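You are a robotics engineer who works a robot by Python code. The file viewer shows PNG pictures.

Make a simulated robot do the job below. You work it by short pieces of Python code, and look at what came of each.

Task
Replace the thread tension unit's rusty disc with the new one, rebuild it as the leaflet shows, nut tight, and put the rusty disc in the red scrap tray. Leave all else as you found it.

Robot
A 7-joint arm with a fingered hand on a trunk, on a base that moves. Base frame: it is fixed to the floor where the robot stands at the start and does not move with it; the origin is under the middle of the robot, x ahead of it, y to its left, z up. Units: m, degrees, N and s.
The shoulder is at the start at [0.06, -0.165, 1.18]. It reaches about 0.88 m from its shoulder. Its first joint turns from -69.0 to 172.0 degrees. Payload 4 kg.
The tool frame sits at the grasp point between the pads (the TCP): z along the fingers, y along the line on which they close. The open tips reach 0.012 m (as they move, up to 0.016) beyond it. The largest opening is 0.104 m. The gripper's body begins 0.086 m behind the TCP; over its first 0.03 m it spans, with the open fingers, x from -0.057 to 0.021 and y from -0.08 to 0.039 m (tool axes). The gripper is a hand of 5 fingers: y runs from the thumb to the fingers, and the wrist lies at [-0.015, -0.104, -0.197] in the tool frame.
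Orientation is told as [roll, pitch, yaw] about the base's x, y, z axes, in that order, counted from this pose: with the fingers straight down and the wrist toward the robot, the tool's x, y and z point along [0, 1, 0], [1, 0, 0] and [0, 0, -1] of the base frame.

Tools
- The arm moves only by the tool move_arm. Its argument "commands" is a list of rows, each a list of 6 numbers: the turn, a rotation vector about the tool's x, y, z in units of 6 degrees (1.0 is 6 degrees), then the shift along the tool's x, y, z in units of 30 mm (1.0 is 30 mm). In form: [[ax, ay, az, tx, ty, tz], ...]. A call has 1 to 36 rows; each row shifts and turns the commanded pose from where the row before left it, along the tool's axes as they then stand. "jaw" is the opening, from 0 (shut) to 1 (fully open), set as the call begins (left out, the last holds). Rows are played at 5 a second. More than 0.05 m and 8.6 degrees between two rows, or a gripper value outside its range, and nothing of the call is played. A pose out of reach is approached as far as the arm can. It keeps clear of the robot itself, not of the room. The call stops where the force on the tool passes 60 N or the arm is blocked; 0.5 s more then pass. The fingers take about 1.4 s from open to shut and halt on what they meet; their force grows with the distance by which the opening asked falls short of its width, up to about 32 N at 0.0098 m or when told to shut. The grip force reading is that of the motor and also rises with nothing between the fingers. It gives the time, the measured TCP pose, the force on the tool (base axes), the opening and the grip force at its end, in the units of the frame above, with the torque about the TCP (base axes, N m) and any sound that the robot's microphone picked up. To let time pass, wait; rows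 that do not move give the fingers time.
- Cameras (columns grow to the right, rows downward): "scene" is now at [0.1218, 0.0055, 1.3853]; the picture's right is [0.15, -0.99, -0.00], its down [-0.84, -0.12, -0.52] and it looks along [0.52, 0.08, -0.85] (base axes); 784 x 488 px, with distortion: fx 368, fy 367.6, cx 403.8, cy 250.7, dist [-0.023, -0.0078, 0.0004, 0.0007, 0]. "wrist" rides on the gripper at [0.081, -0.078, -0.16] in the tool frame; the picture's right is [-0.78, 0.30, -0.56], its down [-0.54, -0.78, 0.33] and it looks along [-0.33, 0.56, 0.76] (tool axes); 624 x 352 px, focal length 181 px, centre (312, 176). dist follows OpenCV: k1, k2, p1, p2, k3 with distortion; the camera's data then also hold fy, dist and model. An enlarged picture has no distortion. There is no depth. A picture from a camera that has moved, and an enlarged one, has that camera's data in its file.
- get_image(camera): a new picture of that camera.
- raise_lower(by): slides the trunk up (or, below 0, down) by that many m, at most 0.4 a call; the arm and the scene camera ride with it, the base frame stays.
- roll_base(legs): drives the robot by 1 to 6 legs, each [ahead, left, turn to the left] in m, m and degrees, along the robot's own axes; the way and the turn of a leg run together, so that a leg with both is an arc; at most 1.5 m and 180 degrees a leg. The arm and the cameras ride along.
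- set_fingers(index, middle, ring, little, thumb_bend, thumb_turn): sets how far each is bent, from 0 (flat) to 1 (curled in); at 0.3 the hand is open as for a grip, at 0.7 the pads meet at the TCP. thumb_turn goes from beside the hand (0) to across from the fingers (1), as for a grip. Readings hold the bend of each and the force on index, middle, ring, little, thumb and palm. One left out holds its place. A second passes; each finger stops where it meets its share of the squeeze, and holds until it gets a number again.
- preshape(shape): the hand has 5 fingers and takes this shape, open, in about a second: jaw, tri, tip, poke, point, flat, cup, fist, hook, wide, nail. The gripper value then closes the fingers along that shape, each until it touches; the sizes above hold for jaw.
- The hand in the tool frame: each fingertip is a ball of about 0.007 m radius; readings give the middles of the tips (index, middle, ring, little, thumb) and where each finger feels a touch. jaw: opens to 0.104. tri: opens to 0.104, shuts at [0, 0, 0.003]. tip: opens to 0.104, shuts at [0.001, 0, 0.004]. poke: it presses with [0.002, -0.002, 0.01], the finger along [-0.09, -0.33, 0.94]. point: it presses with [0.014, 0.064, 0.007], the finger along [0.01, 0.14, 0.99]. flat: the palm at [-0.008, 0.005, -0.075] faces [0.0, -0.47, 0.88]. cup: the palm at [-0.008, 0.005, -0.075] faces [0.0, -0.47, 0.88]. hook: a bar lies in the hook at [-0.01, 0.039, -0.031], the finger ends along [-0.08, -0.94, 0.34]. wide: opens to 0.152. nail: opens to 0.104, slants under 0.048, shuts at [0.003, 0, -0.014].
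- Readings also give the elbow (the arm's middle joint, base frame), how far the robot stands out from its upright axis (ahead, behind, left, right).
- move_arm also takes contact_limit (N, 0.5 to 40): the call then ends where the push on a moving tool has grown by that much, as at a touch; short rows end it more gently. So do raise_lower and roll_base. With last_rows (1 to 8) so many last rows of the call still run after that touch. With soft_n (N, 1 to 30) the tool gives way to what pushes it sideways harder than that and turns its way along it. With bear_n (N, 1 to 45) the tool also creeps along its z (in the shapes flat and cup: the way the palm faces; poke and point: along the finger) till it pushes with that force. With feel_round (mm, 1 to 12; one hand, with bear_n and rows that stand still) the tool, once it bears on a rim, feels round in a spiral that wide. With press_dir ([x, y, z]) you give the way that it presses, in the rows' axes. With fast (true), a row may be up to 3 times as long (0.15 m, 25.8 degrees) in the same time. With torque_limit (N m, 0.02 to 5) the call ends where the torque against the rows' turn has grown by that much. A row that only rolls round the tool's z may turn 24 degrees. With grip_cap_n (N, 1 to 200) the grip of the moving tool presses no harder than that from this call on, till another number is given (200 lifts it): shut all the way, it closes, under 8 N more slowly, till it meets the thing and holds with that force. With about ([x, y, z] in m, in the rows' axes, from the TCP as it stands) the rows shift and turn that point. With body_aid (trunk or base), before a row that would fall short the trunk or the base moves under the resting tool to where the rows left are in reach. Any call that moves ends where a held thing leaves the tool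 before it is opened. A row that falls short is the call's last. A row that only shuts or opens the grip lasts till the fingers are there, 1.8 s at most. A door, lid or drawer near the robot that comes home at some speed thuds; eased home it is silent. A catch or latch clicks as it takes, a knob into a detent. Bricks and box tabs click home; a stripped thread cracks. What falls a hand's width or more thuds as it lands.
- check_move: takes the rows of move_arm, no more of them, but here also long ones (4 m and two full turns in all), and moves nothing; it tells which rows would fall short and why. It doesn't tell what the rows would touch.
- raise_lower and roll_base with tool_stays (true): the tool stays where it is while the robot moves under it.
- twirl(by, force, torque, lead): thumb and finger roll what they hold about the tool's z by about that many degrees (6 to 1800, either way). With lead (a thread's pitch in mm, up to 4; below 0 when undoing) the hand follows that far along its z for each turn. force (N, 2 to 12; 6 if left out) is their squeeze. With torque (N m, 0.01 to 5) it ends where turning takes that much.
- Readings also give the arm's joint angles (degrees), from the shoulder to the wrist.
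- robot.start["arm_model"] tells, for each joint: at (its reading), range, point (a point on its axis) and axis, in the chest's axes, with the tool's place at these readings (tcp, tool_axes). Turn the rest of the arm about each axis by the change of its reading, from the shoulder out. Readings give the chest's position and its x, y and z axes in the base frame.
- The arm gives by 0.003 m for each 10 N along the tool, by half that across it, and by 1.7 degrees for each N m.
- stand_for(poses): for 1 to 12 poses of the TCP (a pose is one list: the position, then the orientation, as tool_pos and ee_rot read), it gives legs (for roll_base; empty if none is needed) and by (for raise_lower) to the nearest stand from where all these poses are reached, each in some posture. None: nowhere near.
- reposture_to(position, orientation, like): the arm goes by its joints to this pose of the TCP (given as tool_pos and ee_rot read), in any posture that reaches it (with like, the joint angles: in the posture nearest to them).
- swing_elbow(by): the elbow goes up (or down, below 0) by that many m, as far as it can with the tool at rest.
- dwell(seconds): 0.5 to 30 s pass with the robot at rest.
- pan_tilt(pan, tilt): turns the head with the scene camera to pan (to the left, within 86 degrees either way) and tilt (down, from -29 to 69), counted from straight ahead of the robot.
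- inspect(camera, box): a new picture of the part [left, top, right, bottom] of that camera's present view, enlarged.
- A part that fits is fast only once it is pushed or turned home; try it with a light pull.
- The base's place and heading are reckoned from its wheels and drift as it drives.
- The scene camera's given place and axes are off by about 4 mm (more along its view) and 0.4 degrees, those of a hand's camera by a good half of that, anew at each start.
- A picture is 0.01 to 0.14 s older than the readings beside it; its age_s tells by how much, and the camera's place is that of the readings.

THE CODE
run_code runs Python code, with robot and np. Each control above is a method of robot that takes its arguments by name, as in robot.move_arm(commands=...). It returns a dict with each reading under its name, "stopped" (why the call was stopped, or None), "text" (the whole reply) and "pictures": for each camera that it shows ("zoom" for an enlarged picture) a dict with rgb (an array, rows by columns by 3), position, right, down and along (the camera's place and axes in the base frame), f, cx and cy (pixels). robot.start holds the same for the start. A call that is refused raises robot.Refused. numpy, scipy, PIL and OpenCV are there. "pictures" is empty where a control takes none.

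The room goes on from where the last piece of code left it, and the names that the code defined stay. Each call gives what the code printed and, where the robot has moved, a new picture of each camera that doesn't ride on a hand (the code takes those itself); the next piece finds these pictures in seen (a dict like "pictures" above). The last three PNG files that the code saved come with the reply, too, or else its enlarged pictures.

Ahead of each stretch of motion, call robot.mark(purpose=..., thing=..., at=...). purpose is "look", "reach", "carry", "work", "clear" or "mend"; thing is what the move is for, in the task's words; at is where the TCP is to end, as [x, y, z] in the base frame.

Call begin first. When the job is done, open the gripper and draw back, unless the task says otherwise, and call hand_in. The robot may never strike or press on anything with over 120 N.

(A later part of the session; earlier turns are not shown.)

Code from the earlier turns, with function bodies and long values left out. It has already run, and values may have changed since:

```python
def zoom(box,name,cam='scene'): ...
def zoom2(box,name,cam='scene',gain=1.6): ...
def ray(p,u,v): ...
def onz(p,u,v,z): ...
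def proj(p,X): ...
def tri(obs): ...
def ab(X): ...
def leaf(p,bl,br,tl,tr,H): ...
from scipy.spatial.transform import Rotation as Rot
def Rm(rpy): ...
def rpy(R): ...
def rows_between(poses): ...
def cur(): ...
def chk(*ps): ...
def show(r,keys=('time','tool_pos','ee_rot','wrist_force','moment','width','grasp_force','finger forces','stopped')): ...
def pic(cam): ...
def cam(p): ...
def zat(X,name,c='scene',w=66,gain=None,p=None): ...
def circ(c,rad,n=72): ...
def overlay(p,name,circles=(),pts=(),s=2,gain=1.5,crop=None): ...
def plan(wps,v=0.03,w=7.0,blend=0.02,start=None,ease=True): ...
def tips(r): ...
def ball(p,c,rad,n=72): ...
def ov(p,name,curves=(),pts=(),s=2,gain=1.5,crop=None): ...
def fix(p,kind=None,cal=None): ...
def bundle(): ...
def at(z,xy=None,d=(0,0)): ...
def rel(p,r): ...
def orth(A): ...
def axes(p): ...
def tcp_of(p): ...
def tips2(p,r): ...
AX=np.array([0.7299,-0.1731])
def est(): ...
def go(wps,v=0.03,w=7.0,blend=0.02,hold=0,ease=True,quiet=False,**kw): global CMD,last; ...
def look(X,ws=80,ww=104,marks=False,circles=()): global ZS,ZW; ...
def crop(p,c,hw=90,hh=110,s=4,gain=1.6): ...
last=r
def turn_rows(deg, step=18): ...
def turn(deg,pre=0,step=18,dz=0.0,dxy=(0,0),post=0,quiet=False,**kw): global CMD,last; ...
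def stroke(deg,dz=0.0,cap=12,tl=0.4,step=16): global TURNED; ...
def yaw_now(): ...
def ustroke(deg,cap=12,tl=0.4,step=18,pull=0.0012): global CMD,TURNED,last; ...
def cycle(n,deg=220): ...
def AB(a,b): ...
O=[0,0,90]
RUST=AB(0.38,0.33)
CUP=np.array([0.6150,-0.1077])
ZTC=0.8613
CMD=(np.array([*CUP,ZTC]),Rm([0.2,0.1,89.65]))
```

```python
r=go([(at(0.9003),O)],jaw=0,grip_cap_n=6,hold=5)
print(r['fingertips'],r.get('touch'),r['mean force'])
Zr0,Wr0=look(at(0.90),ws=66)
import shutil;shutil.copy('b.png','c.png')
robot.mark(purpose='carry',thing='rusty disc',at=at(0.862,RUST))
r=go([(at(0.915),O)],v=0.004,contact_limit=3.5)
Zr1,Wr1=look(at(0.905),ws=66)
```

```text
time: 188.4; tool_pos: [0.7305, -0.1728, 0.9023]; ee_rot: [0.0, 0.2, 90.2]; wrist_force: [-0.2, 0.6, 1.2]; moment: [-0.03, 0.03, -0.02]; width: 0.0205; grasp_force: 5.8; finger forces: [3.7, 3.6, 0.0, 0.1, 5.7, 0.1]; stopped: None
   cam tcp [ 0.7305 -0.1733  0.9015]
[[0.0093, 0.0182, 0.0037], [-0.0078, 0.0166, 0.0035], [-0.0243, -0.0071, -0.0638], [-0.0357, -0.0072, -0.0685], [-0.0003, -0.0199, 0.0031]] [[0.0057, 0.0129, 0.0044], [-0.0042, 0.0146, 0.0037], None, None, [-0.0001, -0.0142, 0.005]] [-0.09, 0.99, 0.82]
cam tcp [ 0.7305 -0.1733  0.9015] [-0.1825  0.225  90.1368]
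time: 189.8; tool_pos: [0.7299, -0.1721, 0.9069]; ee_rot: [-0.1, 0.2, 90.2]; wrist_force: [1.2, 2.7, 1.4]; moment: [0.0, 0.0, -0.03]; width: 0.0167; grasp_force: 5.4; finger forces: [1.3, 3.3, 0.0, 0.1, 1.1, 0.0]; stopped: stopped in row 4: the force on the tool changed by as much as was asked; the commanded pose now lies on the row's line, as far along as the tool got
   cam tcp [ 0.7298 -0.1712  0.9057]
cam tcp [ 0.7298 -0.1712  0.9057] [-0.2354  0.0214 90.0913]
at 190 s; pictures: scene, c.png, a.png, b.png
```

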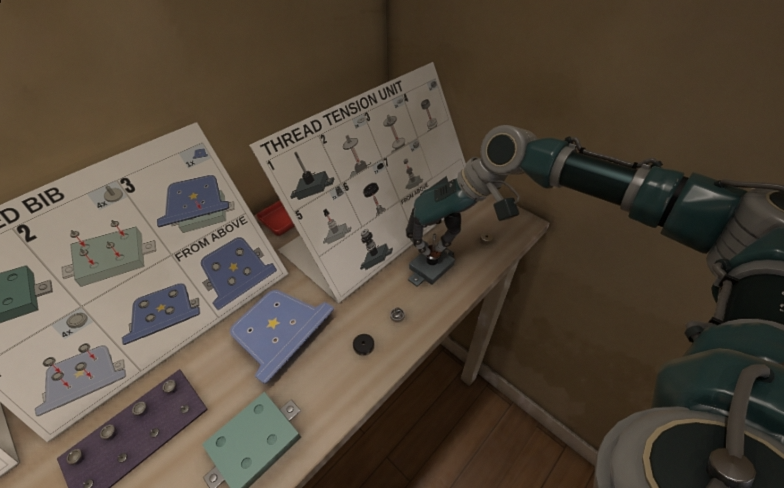

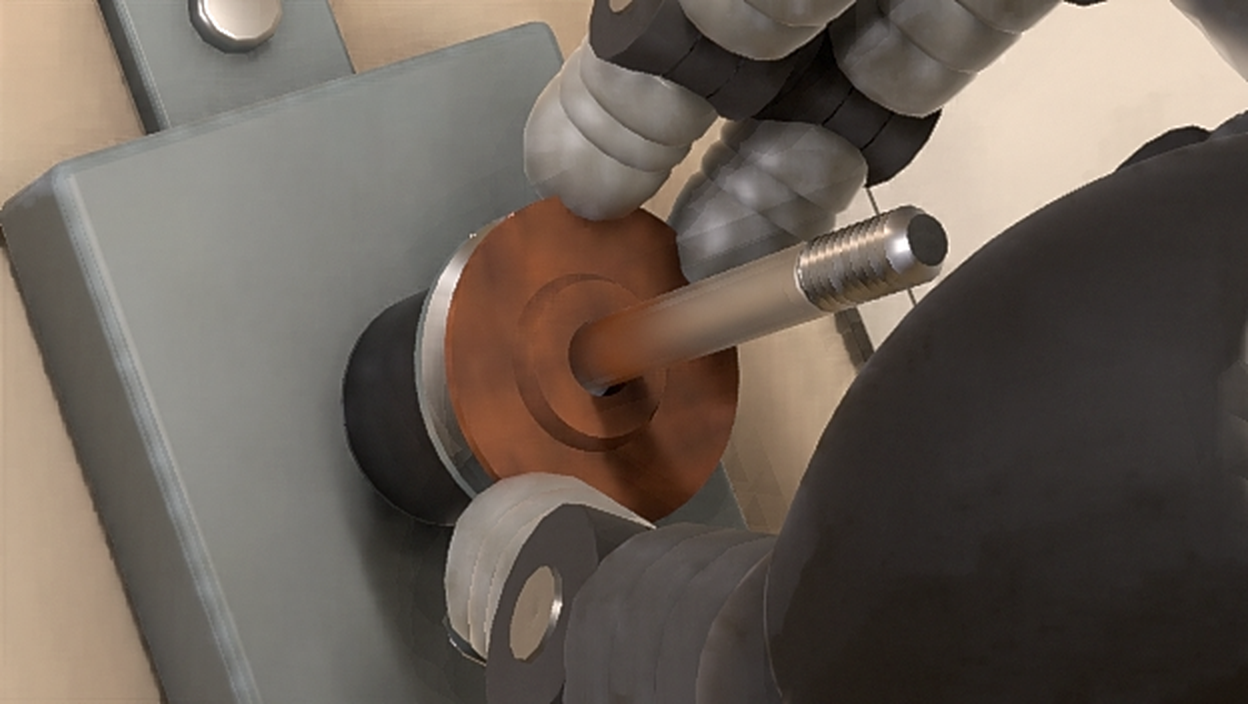

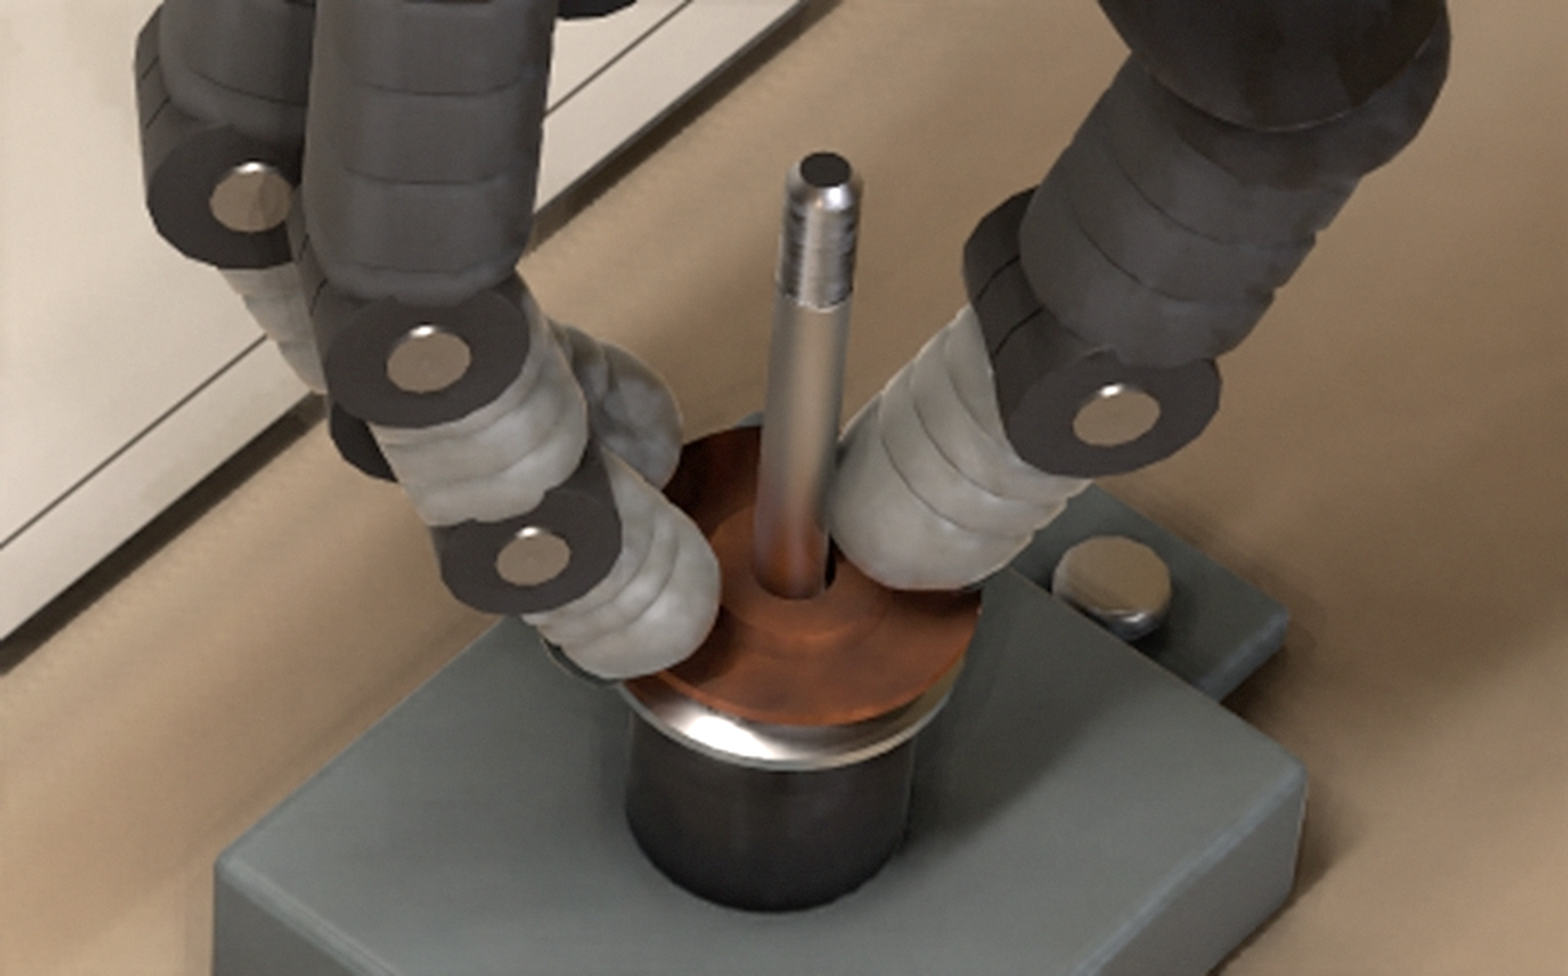

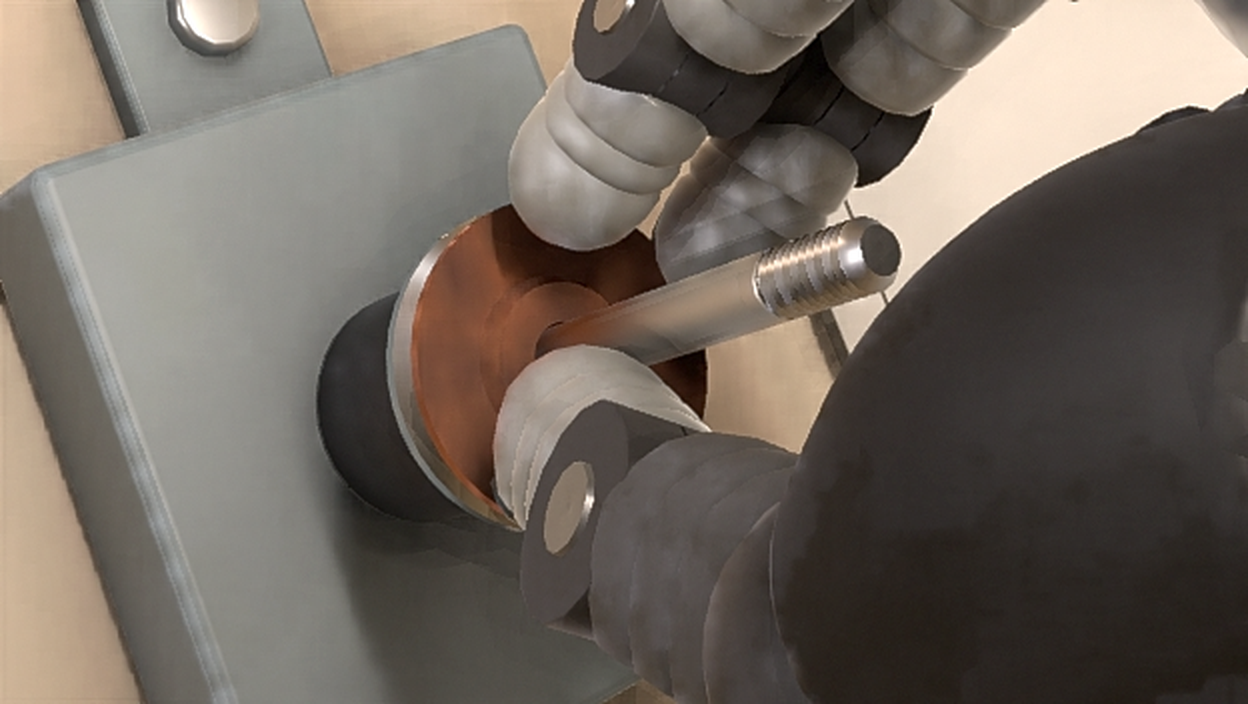

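```python
robot.mark(purpose='mend',thing='rusty disc',at=at(0.8995))
CMD=(np.array(at(0.9060)),Rm(O))
r=go([(at(0.9062),O)],jaw=0.042/0.104,hold=2,quiet=True)
r=go([(at(0.8990),O)],v=0.004)
Z22,W22=look(at(0.90),ws=66,circles=[(at(0.9419),0.002),(at(0.8965),0.015),(at(0.8905),0.015)],marks=True)
print(last['fingertips'])
```

```text
time: 192.6; tool_pos: [0.7303, -0.1725, 0.8996]; ee_rot: [0.0, 0.2, 90.2]; wrist_force: [0.1, -0.8, 0.4]; moment: [0.01, 0.02, -0.01]; width: 0.0428; grasp_force: 0.1; finger forces: [0.0, 0.1, 0.0, 0.0, 0.1, 0.0]; stopped: None
   cam tcp [ 0.7308 -0.1732  0.8989]
cam tcp [ 0.7308 -0.1732  0.8989] [-0.1439  0.0901 90.0792]
[[0.0089, 0.028, 0.0036], [-0.009, 0.0277, 0.0038], [-0.0254, -0.0072, -0.0549], [-0.0361, -0.0075, -0.0617], [0.0001, -0.0281, 0.0029]]
at 193 s; pictures: scene, a.png, b.png
```

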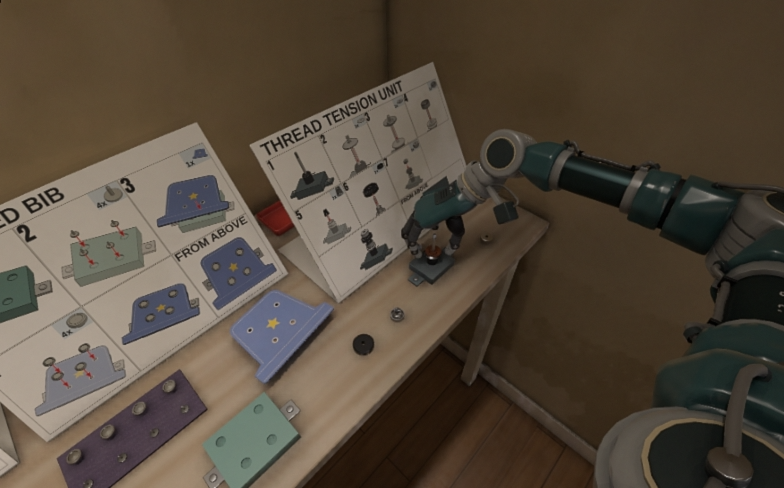

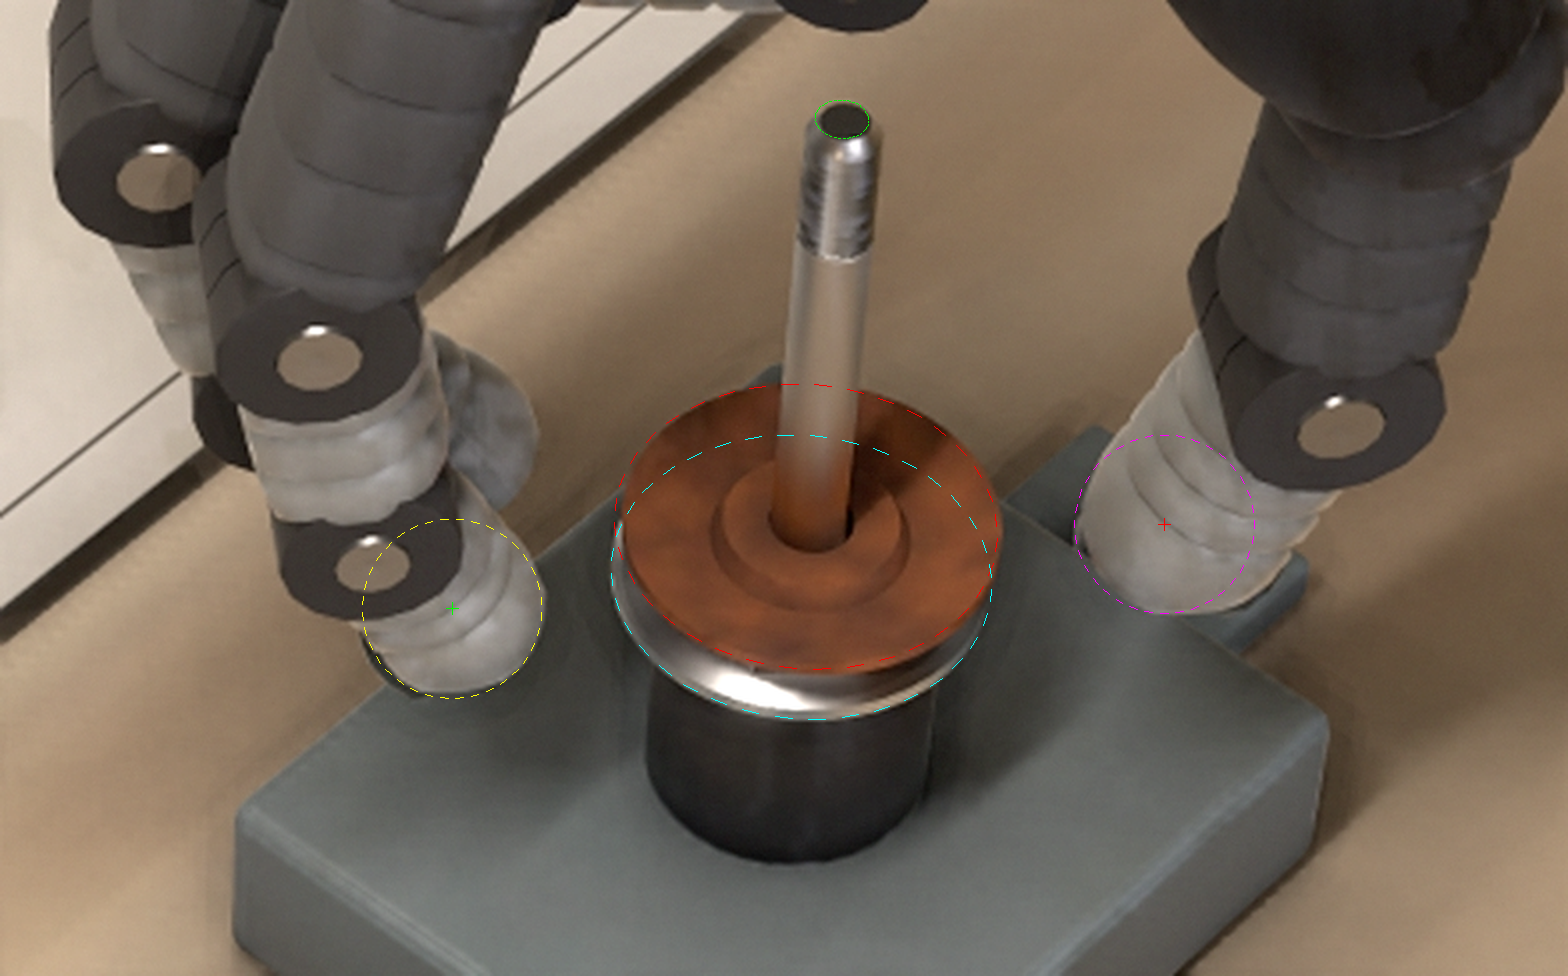

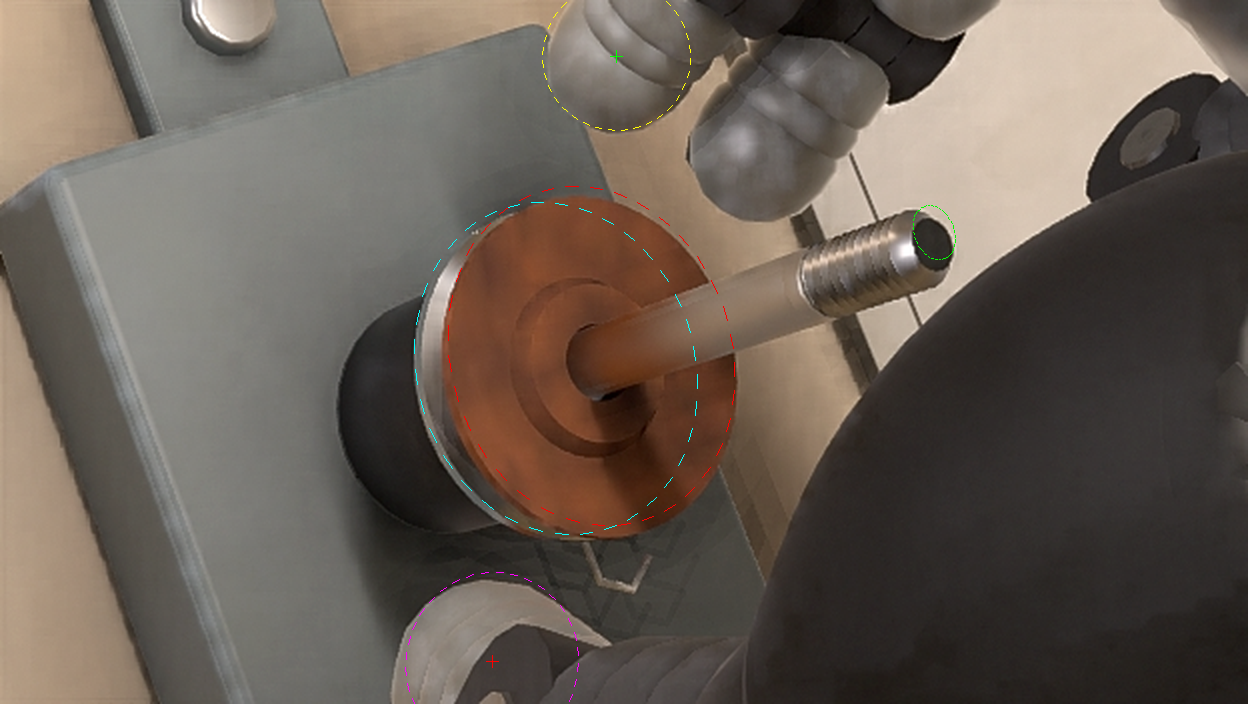

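```python
r=go([(at(0.8988,d=(-0.0003,-0.0007)),O)],jaw=0.020/0.104,grip_cap_n=6,hold=5)
print(r['fingertips'],r.get('touch'),r['mean force'])
Zr0,Wr0=look(at(0.90),ws=66)
shutil.copy('a.png','c.png')
robot.mark(purpose='carry',thing='rusty disc',at=at(0.862,RUST))
r=go([(CMD[0]+[0,0,0.003],O)],v=0.001,ease=False,hold=2)
print(r['fingertips'],r.get('touch'),r['mean force'])
Zr1,Wr1=look(at(0.90),ws=66)
```

```text
time: 194.8; tool_pos: [0.7303, -0.1727, 0.9]; ee_rot: [-0.1, 0.2, 90.2]; wrist_force: [-0.1, -0.8, -0.3]; moment: [-0.02, -0.03, 0.01]; width: 0.0247; grasp_force: 5.6; finger forces: [2.1, 2.4, 0.0, 0.0, 4.6, 0.0]; stopped: None
   cam tcp [ 0.7307 -0.1735  0.8992]
[[0.0091, 0.0177, 0.0042], [-0.0079, 0.0183, 0.005], [-0.0254, -0.0064, -0.0636], [-0.0356, -0.0057, -0.0695], [0.0002, -0.0195, 0.0024]] [[0.0063, 0.0129, 0.0044], [-0.0049, 0.0139, 0.0038], None, None, [-0.0002, -0.0138, 0.0042]] [0.01, -0.07, 0.46]
cam tcp [ 0.7307 -0.1735  0.8992] [-0.1734  0.0895 90.0622]
time: 195.9; tool_pos: [0.73, -0.1717, 0.9037]; ee_rot: [-0.1, 0.2, 90.2]; wrist_force: [-0.3, 1.7, 2.0]; moment: [-0.04, -0.01, -0.01]; width: 0.0234; grasp_force: 6.3; finger forces: [2.4, 2.2, 0.0, 0.0, 2.5, 0.0]; stopped: None
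   cam tcp [ 0.7293 -0.1734  0.9025]
[[0.0091, 0.0177, 0.0042], [-0.0079, 0.0183, 0.005], [-0.0255, -0.0042, -0.0647], [-0.0369, -0.006, -0.0715], [0.0007, -0.0155, 0.0011]] [[0.006, 0.0129, 0.004], [-0.0052, 0.0123, 0.0032], None, None, [0.0009, -0.0139, 0.0078]] [0.17, 1.82, 2.5]
cam tcp [ 0.7293 -0.1734  0.9025] [-0.1169  0.1759 90.1334]
at 196 s; pictures: scene, c.png, a.png, b.png
```

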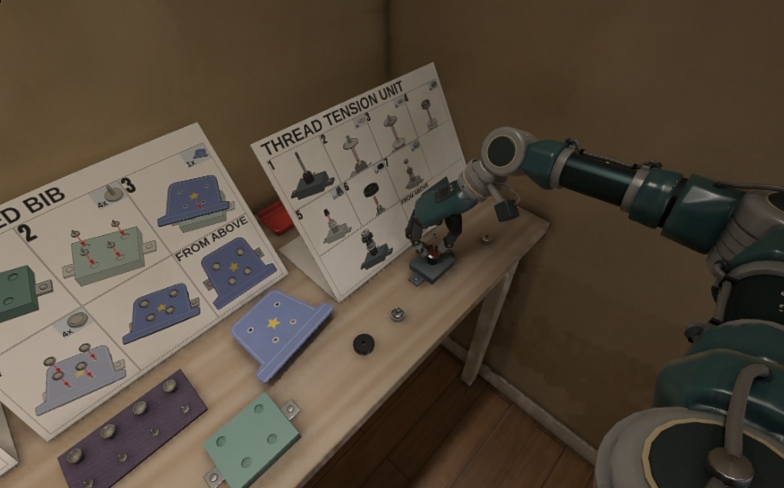

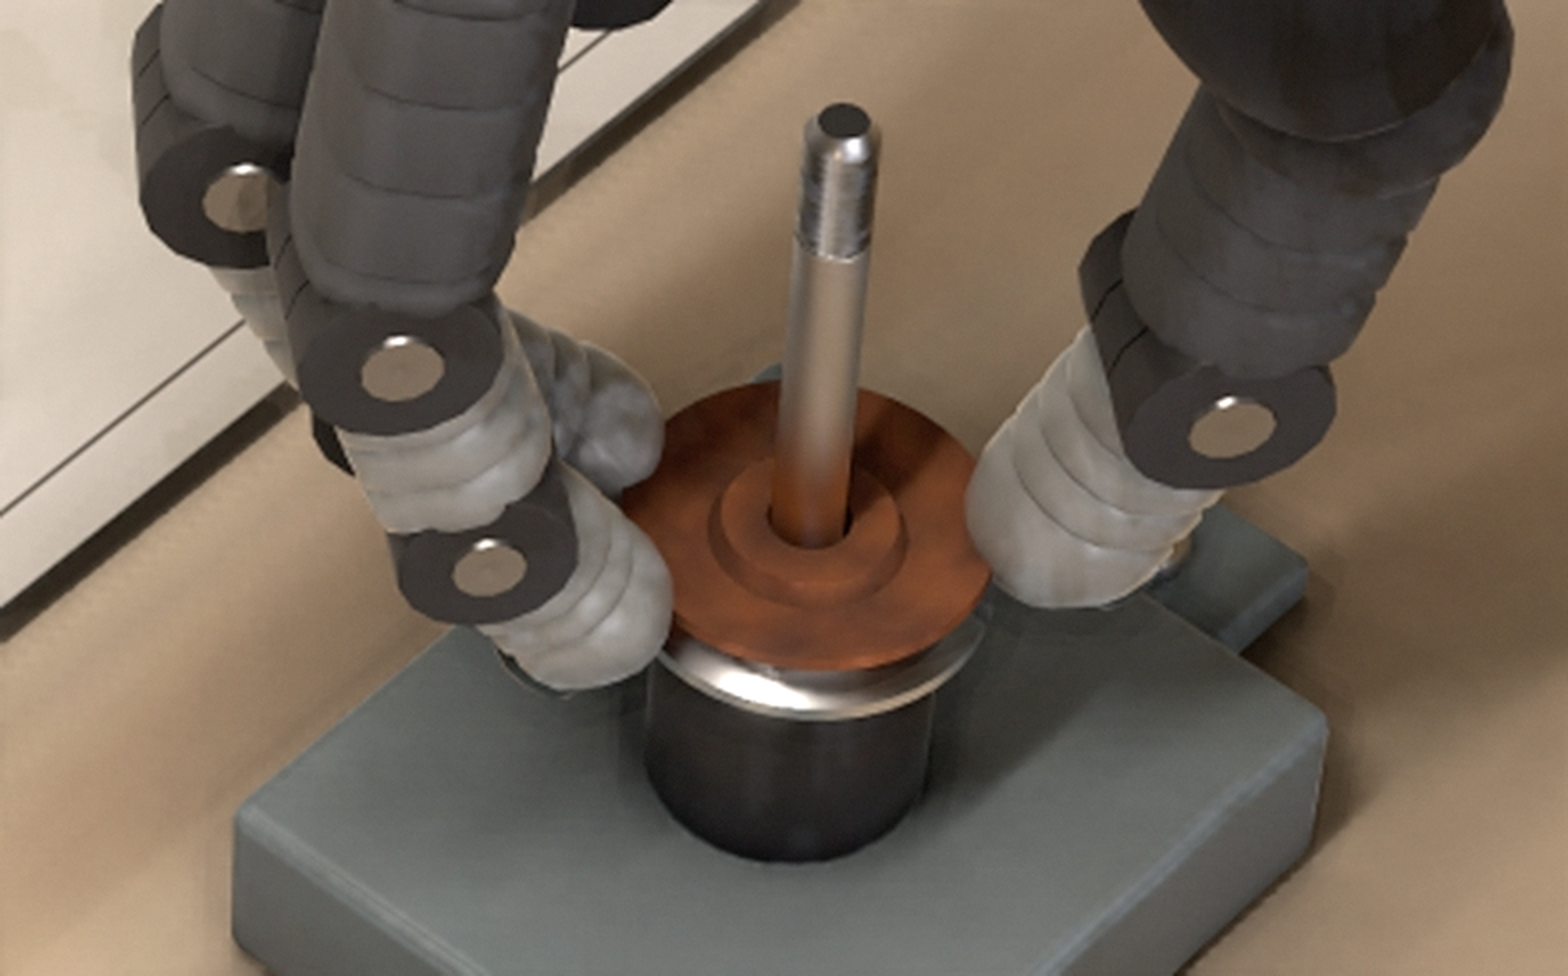

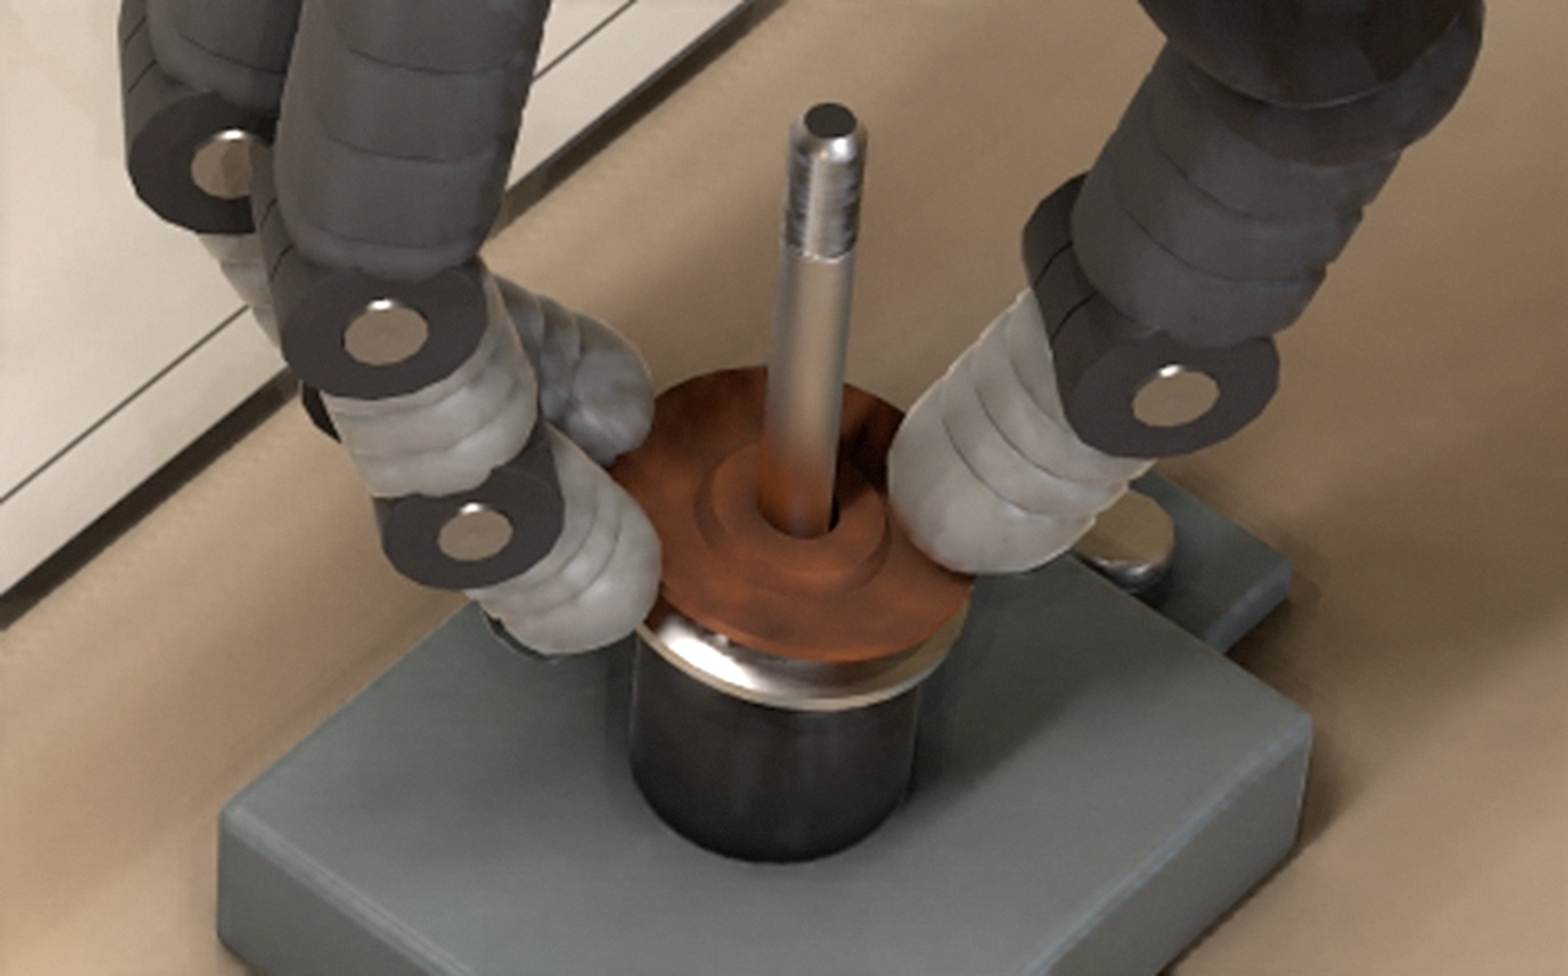

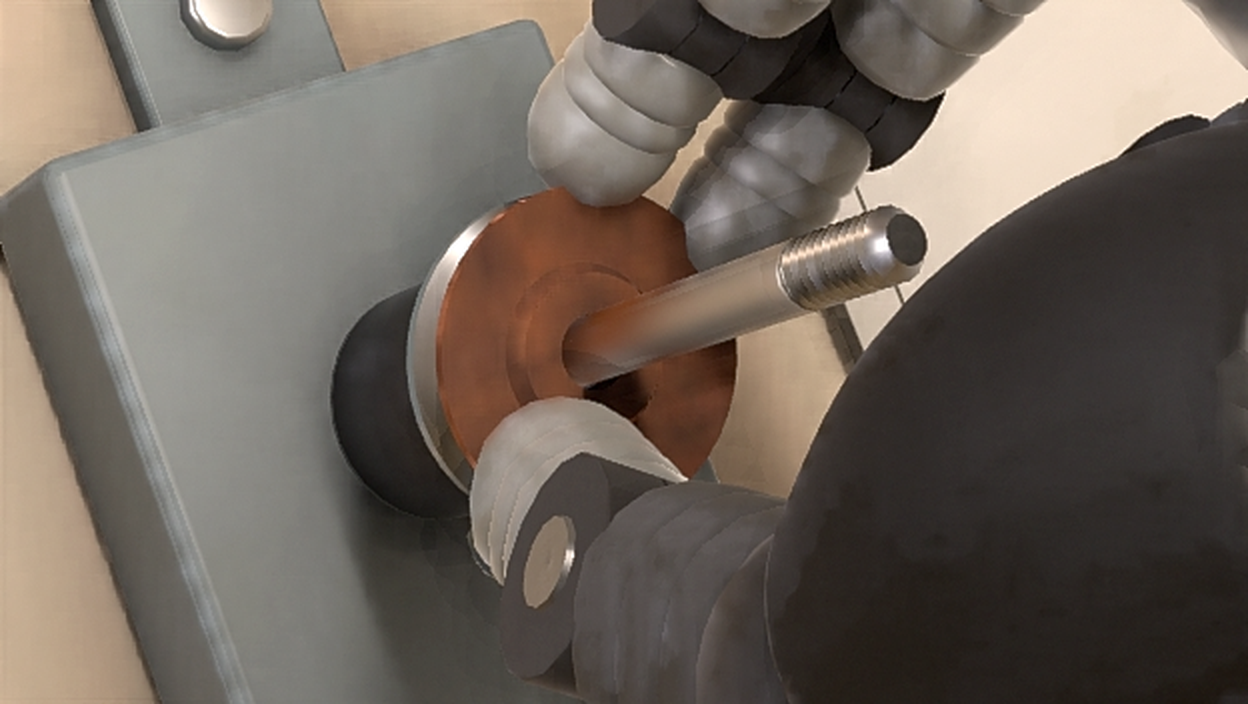

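```python
robot.mark(purpose='mend',thing='rusty disc',at=at(0.8983))
OT=Rm(O)@Rot.from_rotvec([-3,0,0],degrees=True).as_matrix()
print(rpy(OT))
r=go([(CMD[0],O)],jaw=0.040/0.104,hold=1,quiet=True)
r=go([(at(0.8974,d=(-0.0003,-0.0007)),OT)],v=0.002,w=1.5)
Z22,W22=look(at(0.90),ws=66,circles=[(at(0.9419),0.002),(at(0.8965),0.015),(at(0.8905),0.015)],marks=True)
print(last['fingertips'],tips2(W22['raw'],last),tips(last))
```

```text
[ 0. -3. 90.]
time: 198.3; tool_pos: [0.7302, -0.1739, 0.898]; ee_rot: [-0.3, -2.9, 90.2]; wrist_force: [-0.4, -0.4, 0.1]; moment: [0.03, 0.0, -0.01]; width: 0.0406; grasp_force: 0.1; finger forces: [0.1, 0.0, 0.0, 0.0, 0.0, 0.0]; stopped: None
   cam tcp [ 0.73   -0.1738  0.8978]
cam tcp [ 0.73   -0.1738  0.8978] [-0.3099 -2.9531 90.1752]
[[0.0092, 0.0266, 0.0037], [-0.008, 0.0272, 0.004], [-0.0249, -0.0069, -0.0546], [-0.037, -0.0079, -0.0618], [-0.0002, -0.0276, 0.0033]] (array([ 0.7207, -0.1471,  0.8954]), array([ 0.7303, -0.2012,  0.8931])) (array([ 0.7209, -0.1472,  0.8956]), array([ 0.7305, -0.2013,  0.8933]))
at 198 s; pictures: scene, a.png, b.png
```

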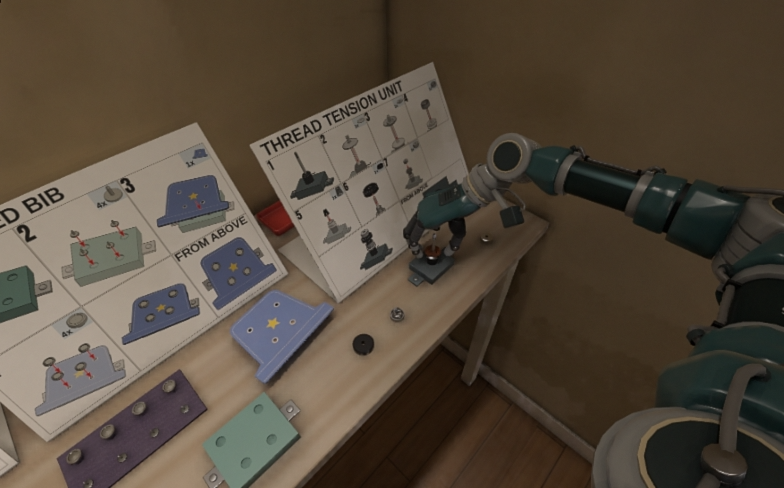

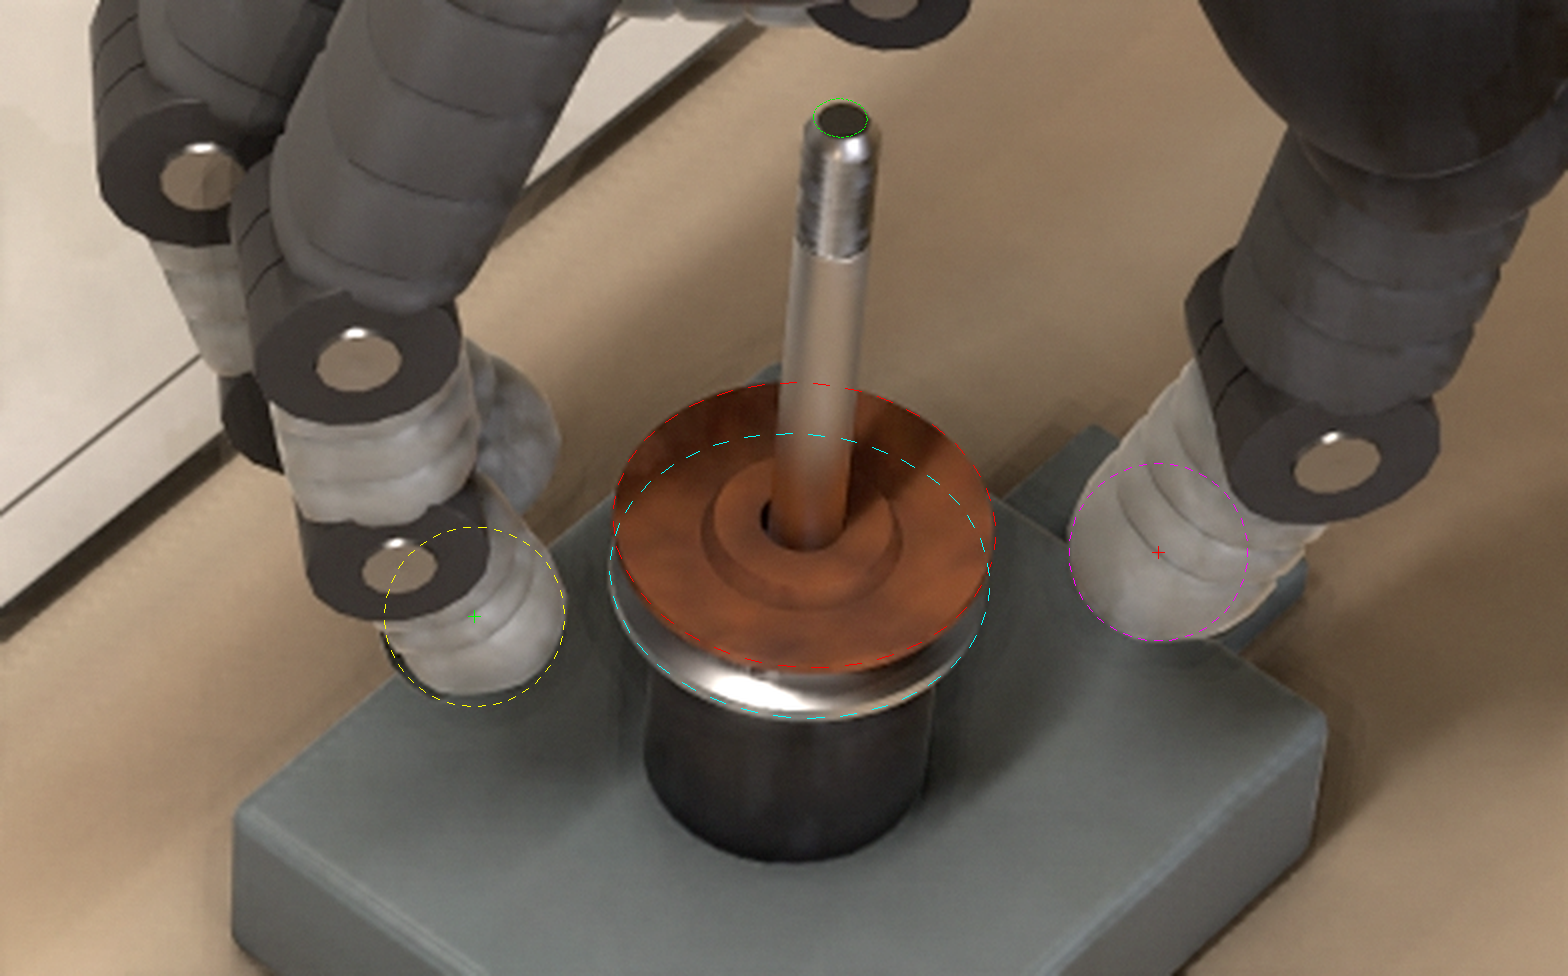

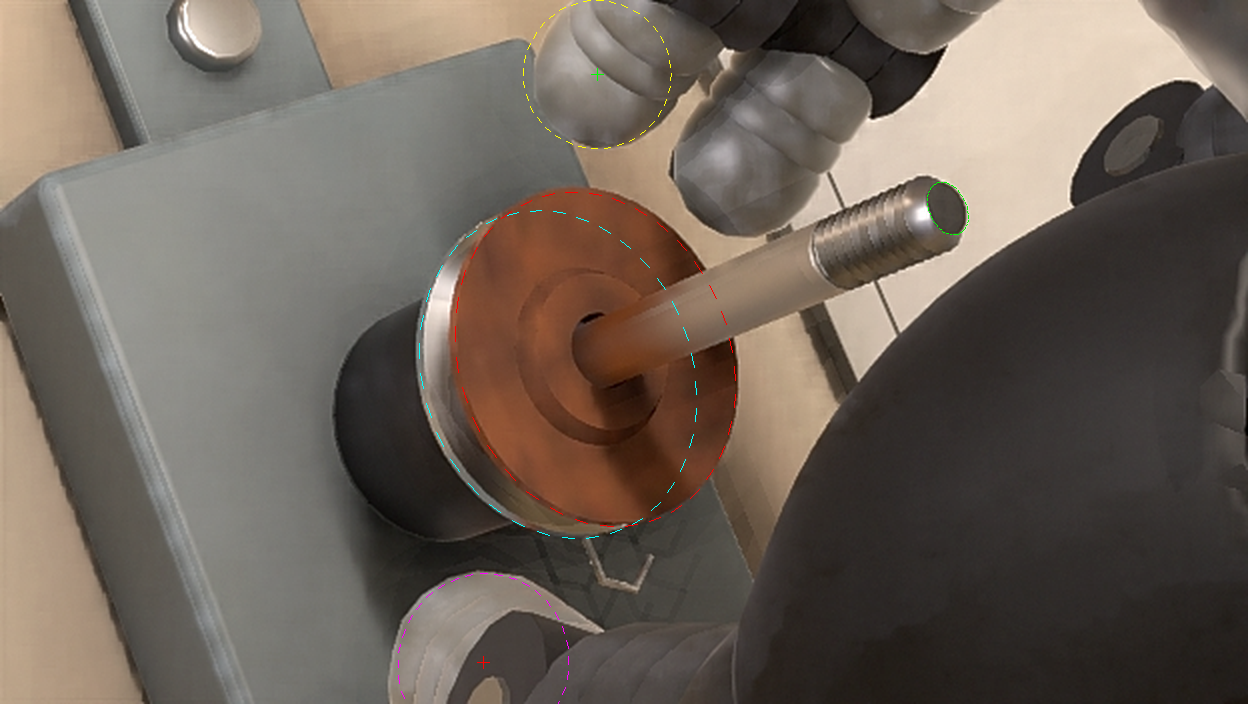

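```python
r=go([(at(0.8972,d=(-0.0003,0.0)),OT)],jaw=0.022/0.104,grip_cap_n=5,hold=5)
print(r['fingertips'],r.get('touch'),r['mean force'])
Zr0,Wr0=look(at(0.90),ws=66)
shutil.copy('a.png','c.png')
robot.mark(purpose='carry',thing='rusty disc',at=at(0.862,RUST))
r=go([(CMD[0]+[0,0,0.005],OT)],v=0.0015,ease=False,hold=2)
print(r['fingertips'],r.get('touch'),r['mean force'])
Zr1,Wr1=look(at(0.90),ws=66)
```

```text
time: 200.3; tool_pos: [0.7305, -0.1735, 0.8983]; ee_rot: [-0.3, -2.9, 90.3]; wrist_force: [-0.7, 1.8, 0.3]; moment: [-0.01, 0.01, 0.0]; width: 0.0238; grasp_force: 5.4; finger forces: [2.1, 1.7, 0.0, 0.0, 2.9, 0.0]; stopped: None
   cam tcp [ 0.7303 -0.1735  0.8982]
[[0.0105, 0.0182, 0.0036], [-0.0091, 0.0183, 0.0039], [-0.0257, -0.0065, -0.063], [-0.0372, -0.0062, -0.069], [0.0006, -0.0174, 0.0023]] [[0.006, 0.0142, 0.0026], [-0.0059, 0.0145, 0.0018], None, None, [0.0007, -0.0134, 0.003]] [-0.34, 1.17, 0.06]
cam tcp [ 0.7303 -0.1735  0.8982] [-0.3604 -2.9116 90.1626]
time: 202.0; tool_pos: [0.7291, -0.1727, 0.9047]; ee_rot: [-0.3, -3.0, 90.1]; wrist_force: [-0.5, 3.2, -0.2]; moment: [0.01, 0.0, 0.01]; width: 0.022; grasp_force: 2.2; finger forces: [2.1, 2.0, 0.0, 0.0, 1.2, 0.0]; stopped: None
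   cam tcp [ 0.7296 -0.1726  0.9014]
[[0.009, 0.0178, 0.0029], [-0.009, 0.0169, 0.0046], [-0.0257, -0.005, -0.063], [-0.0372, -0.0062, -0.069], [0.0001, -0.0175, 0.0036]] [[0.0058, 0.0129, 0.0023], [-0.006, 0.0131, 0.0017], None, None, [-0.0005, -0.0139, -0.0046]] [0.14, 2.31, -1.26]
cam tcp [ 0.7296 -0.1726  0.9014] [-0.3597 -2.921  90.2442]
at 202 s; pictures: scene, c.png, a.png, b.png
```

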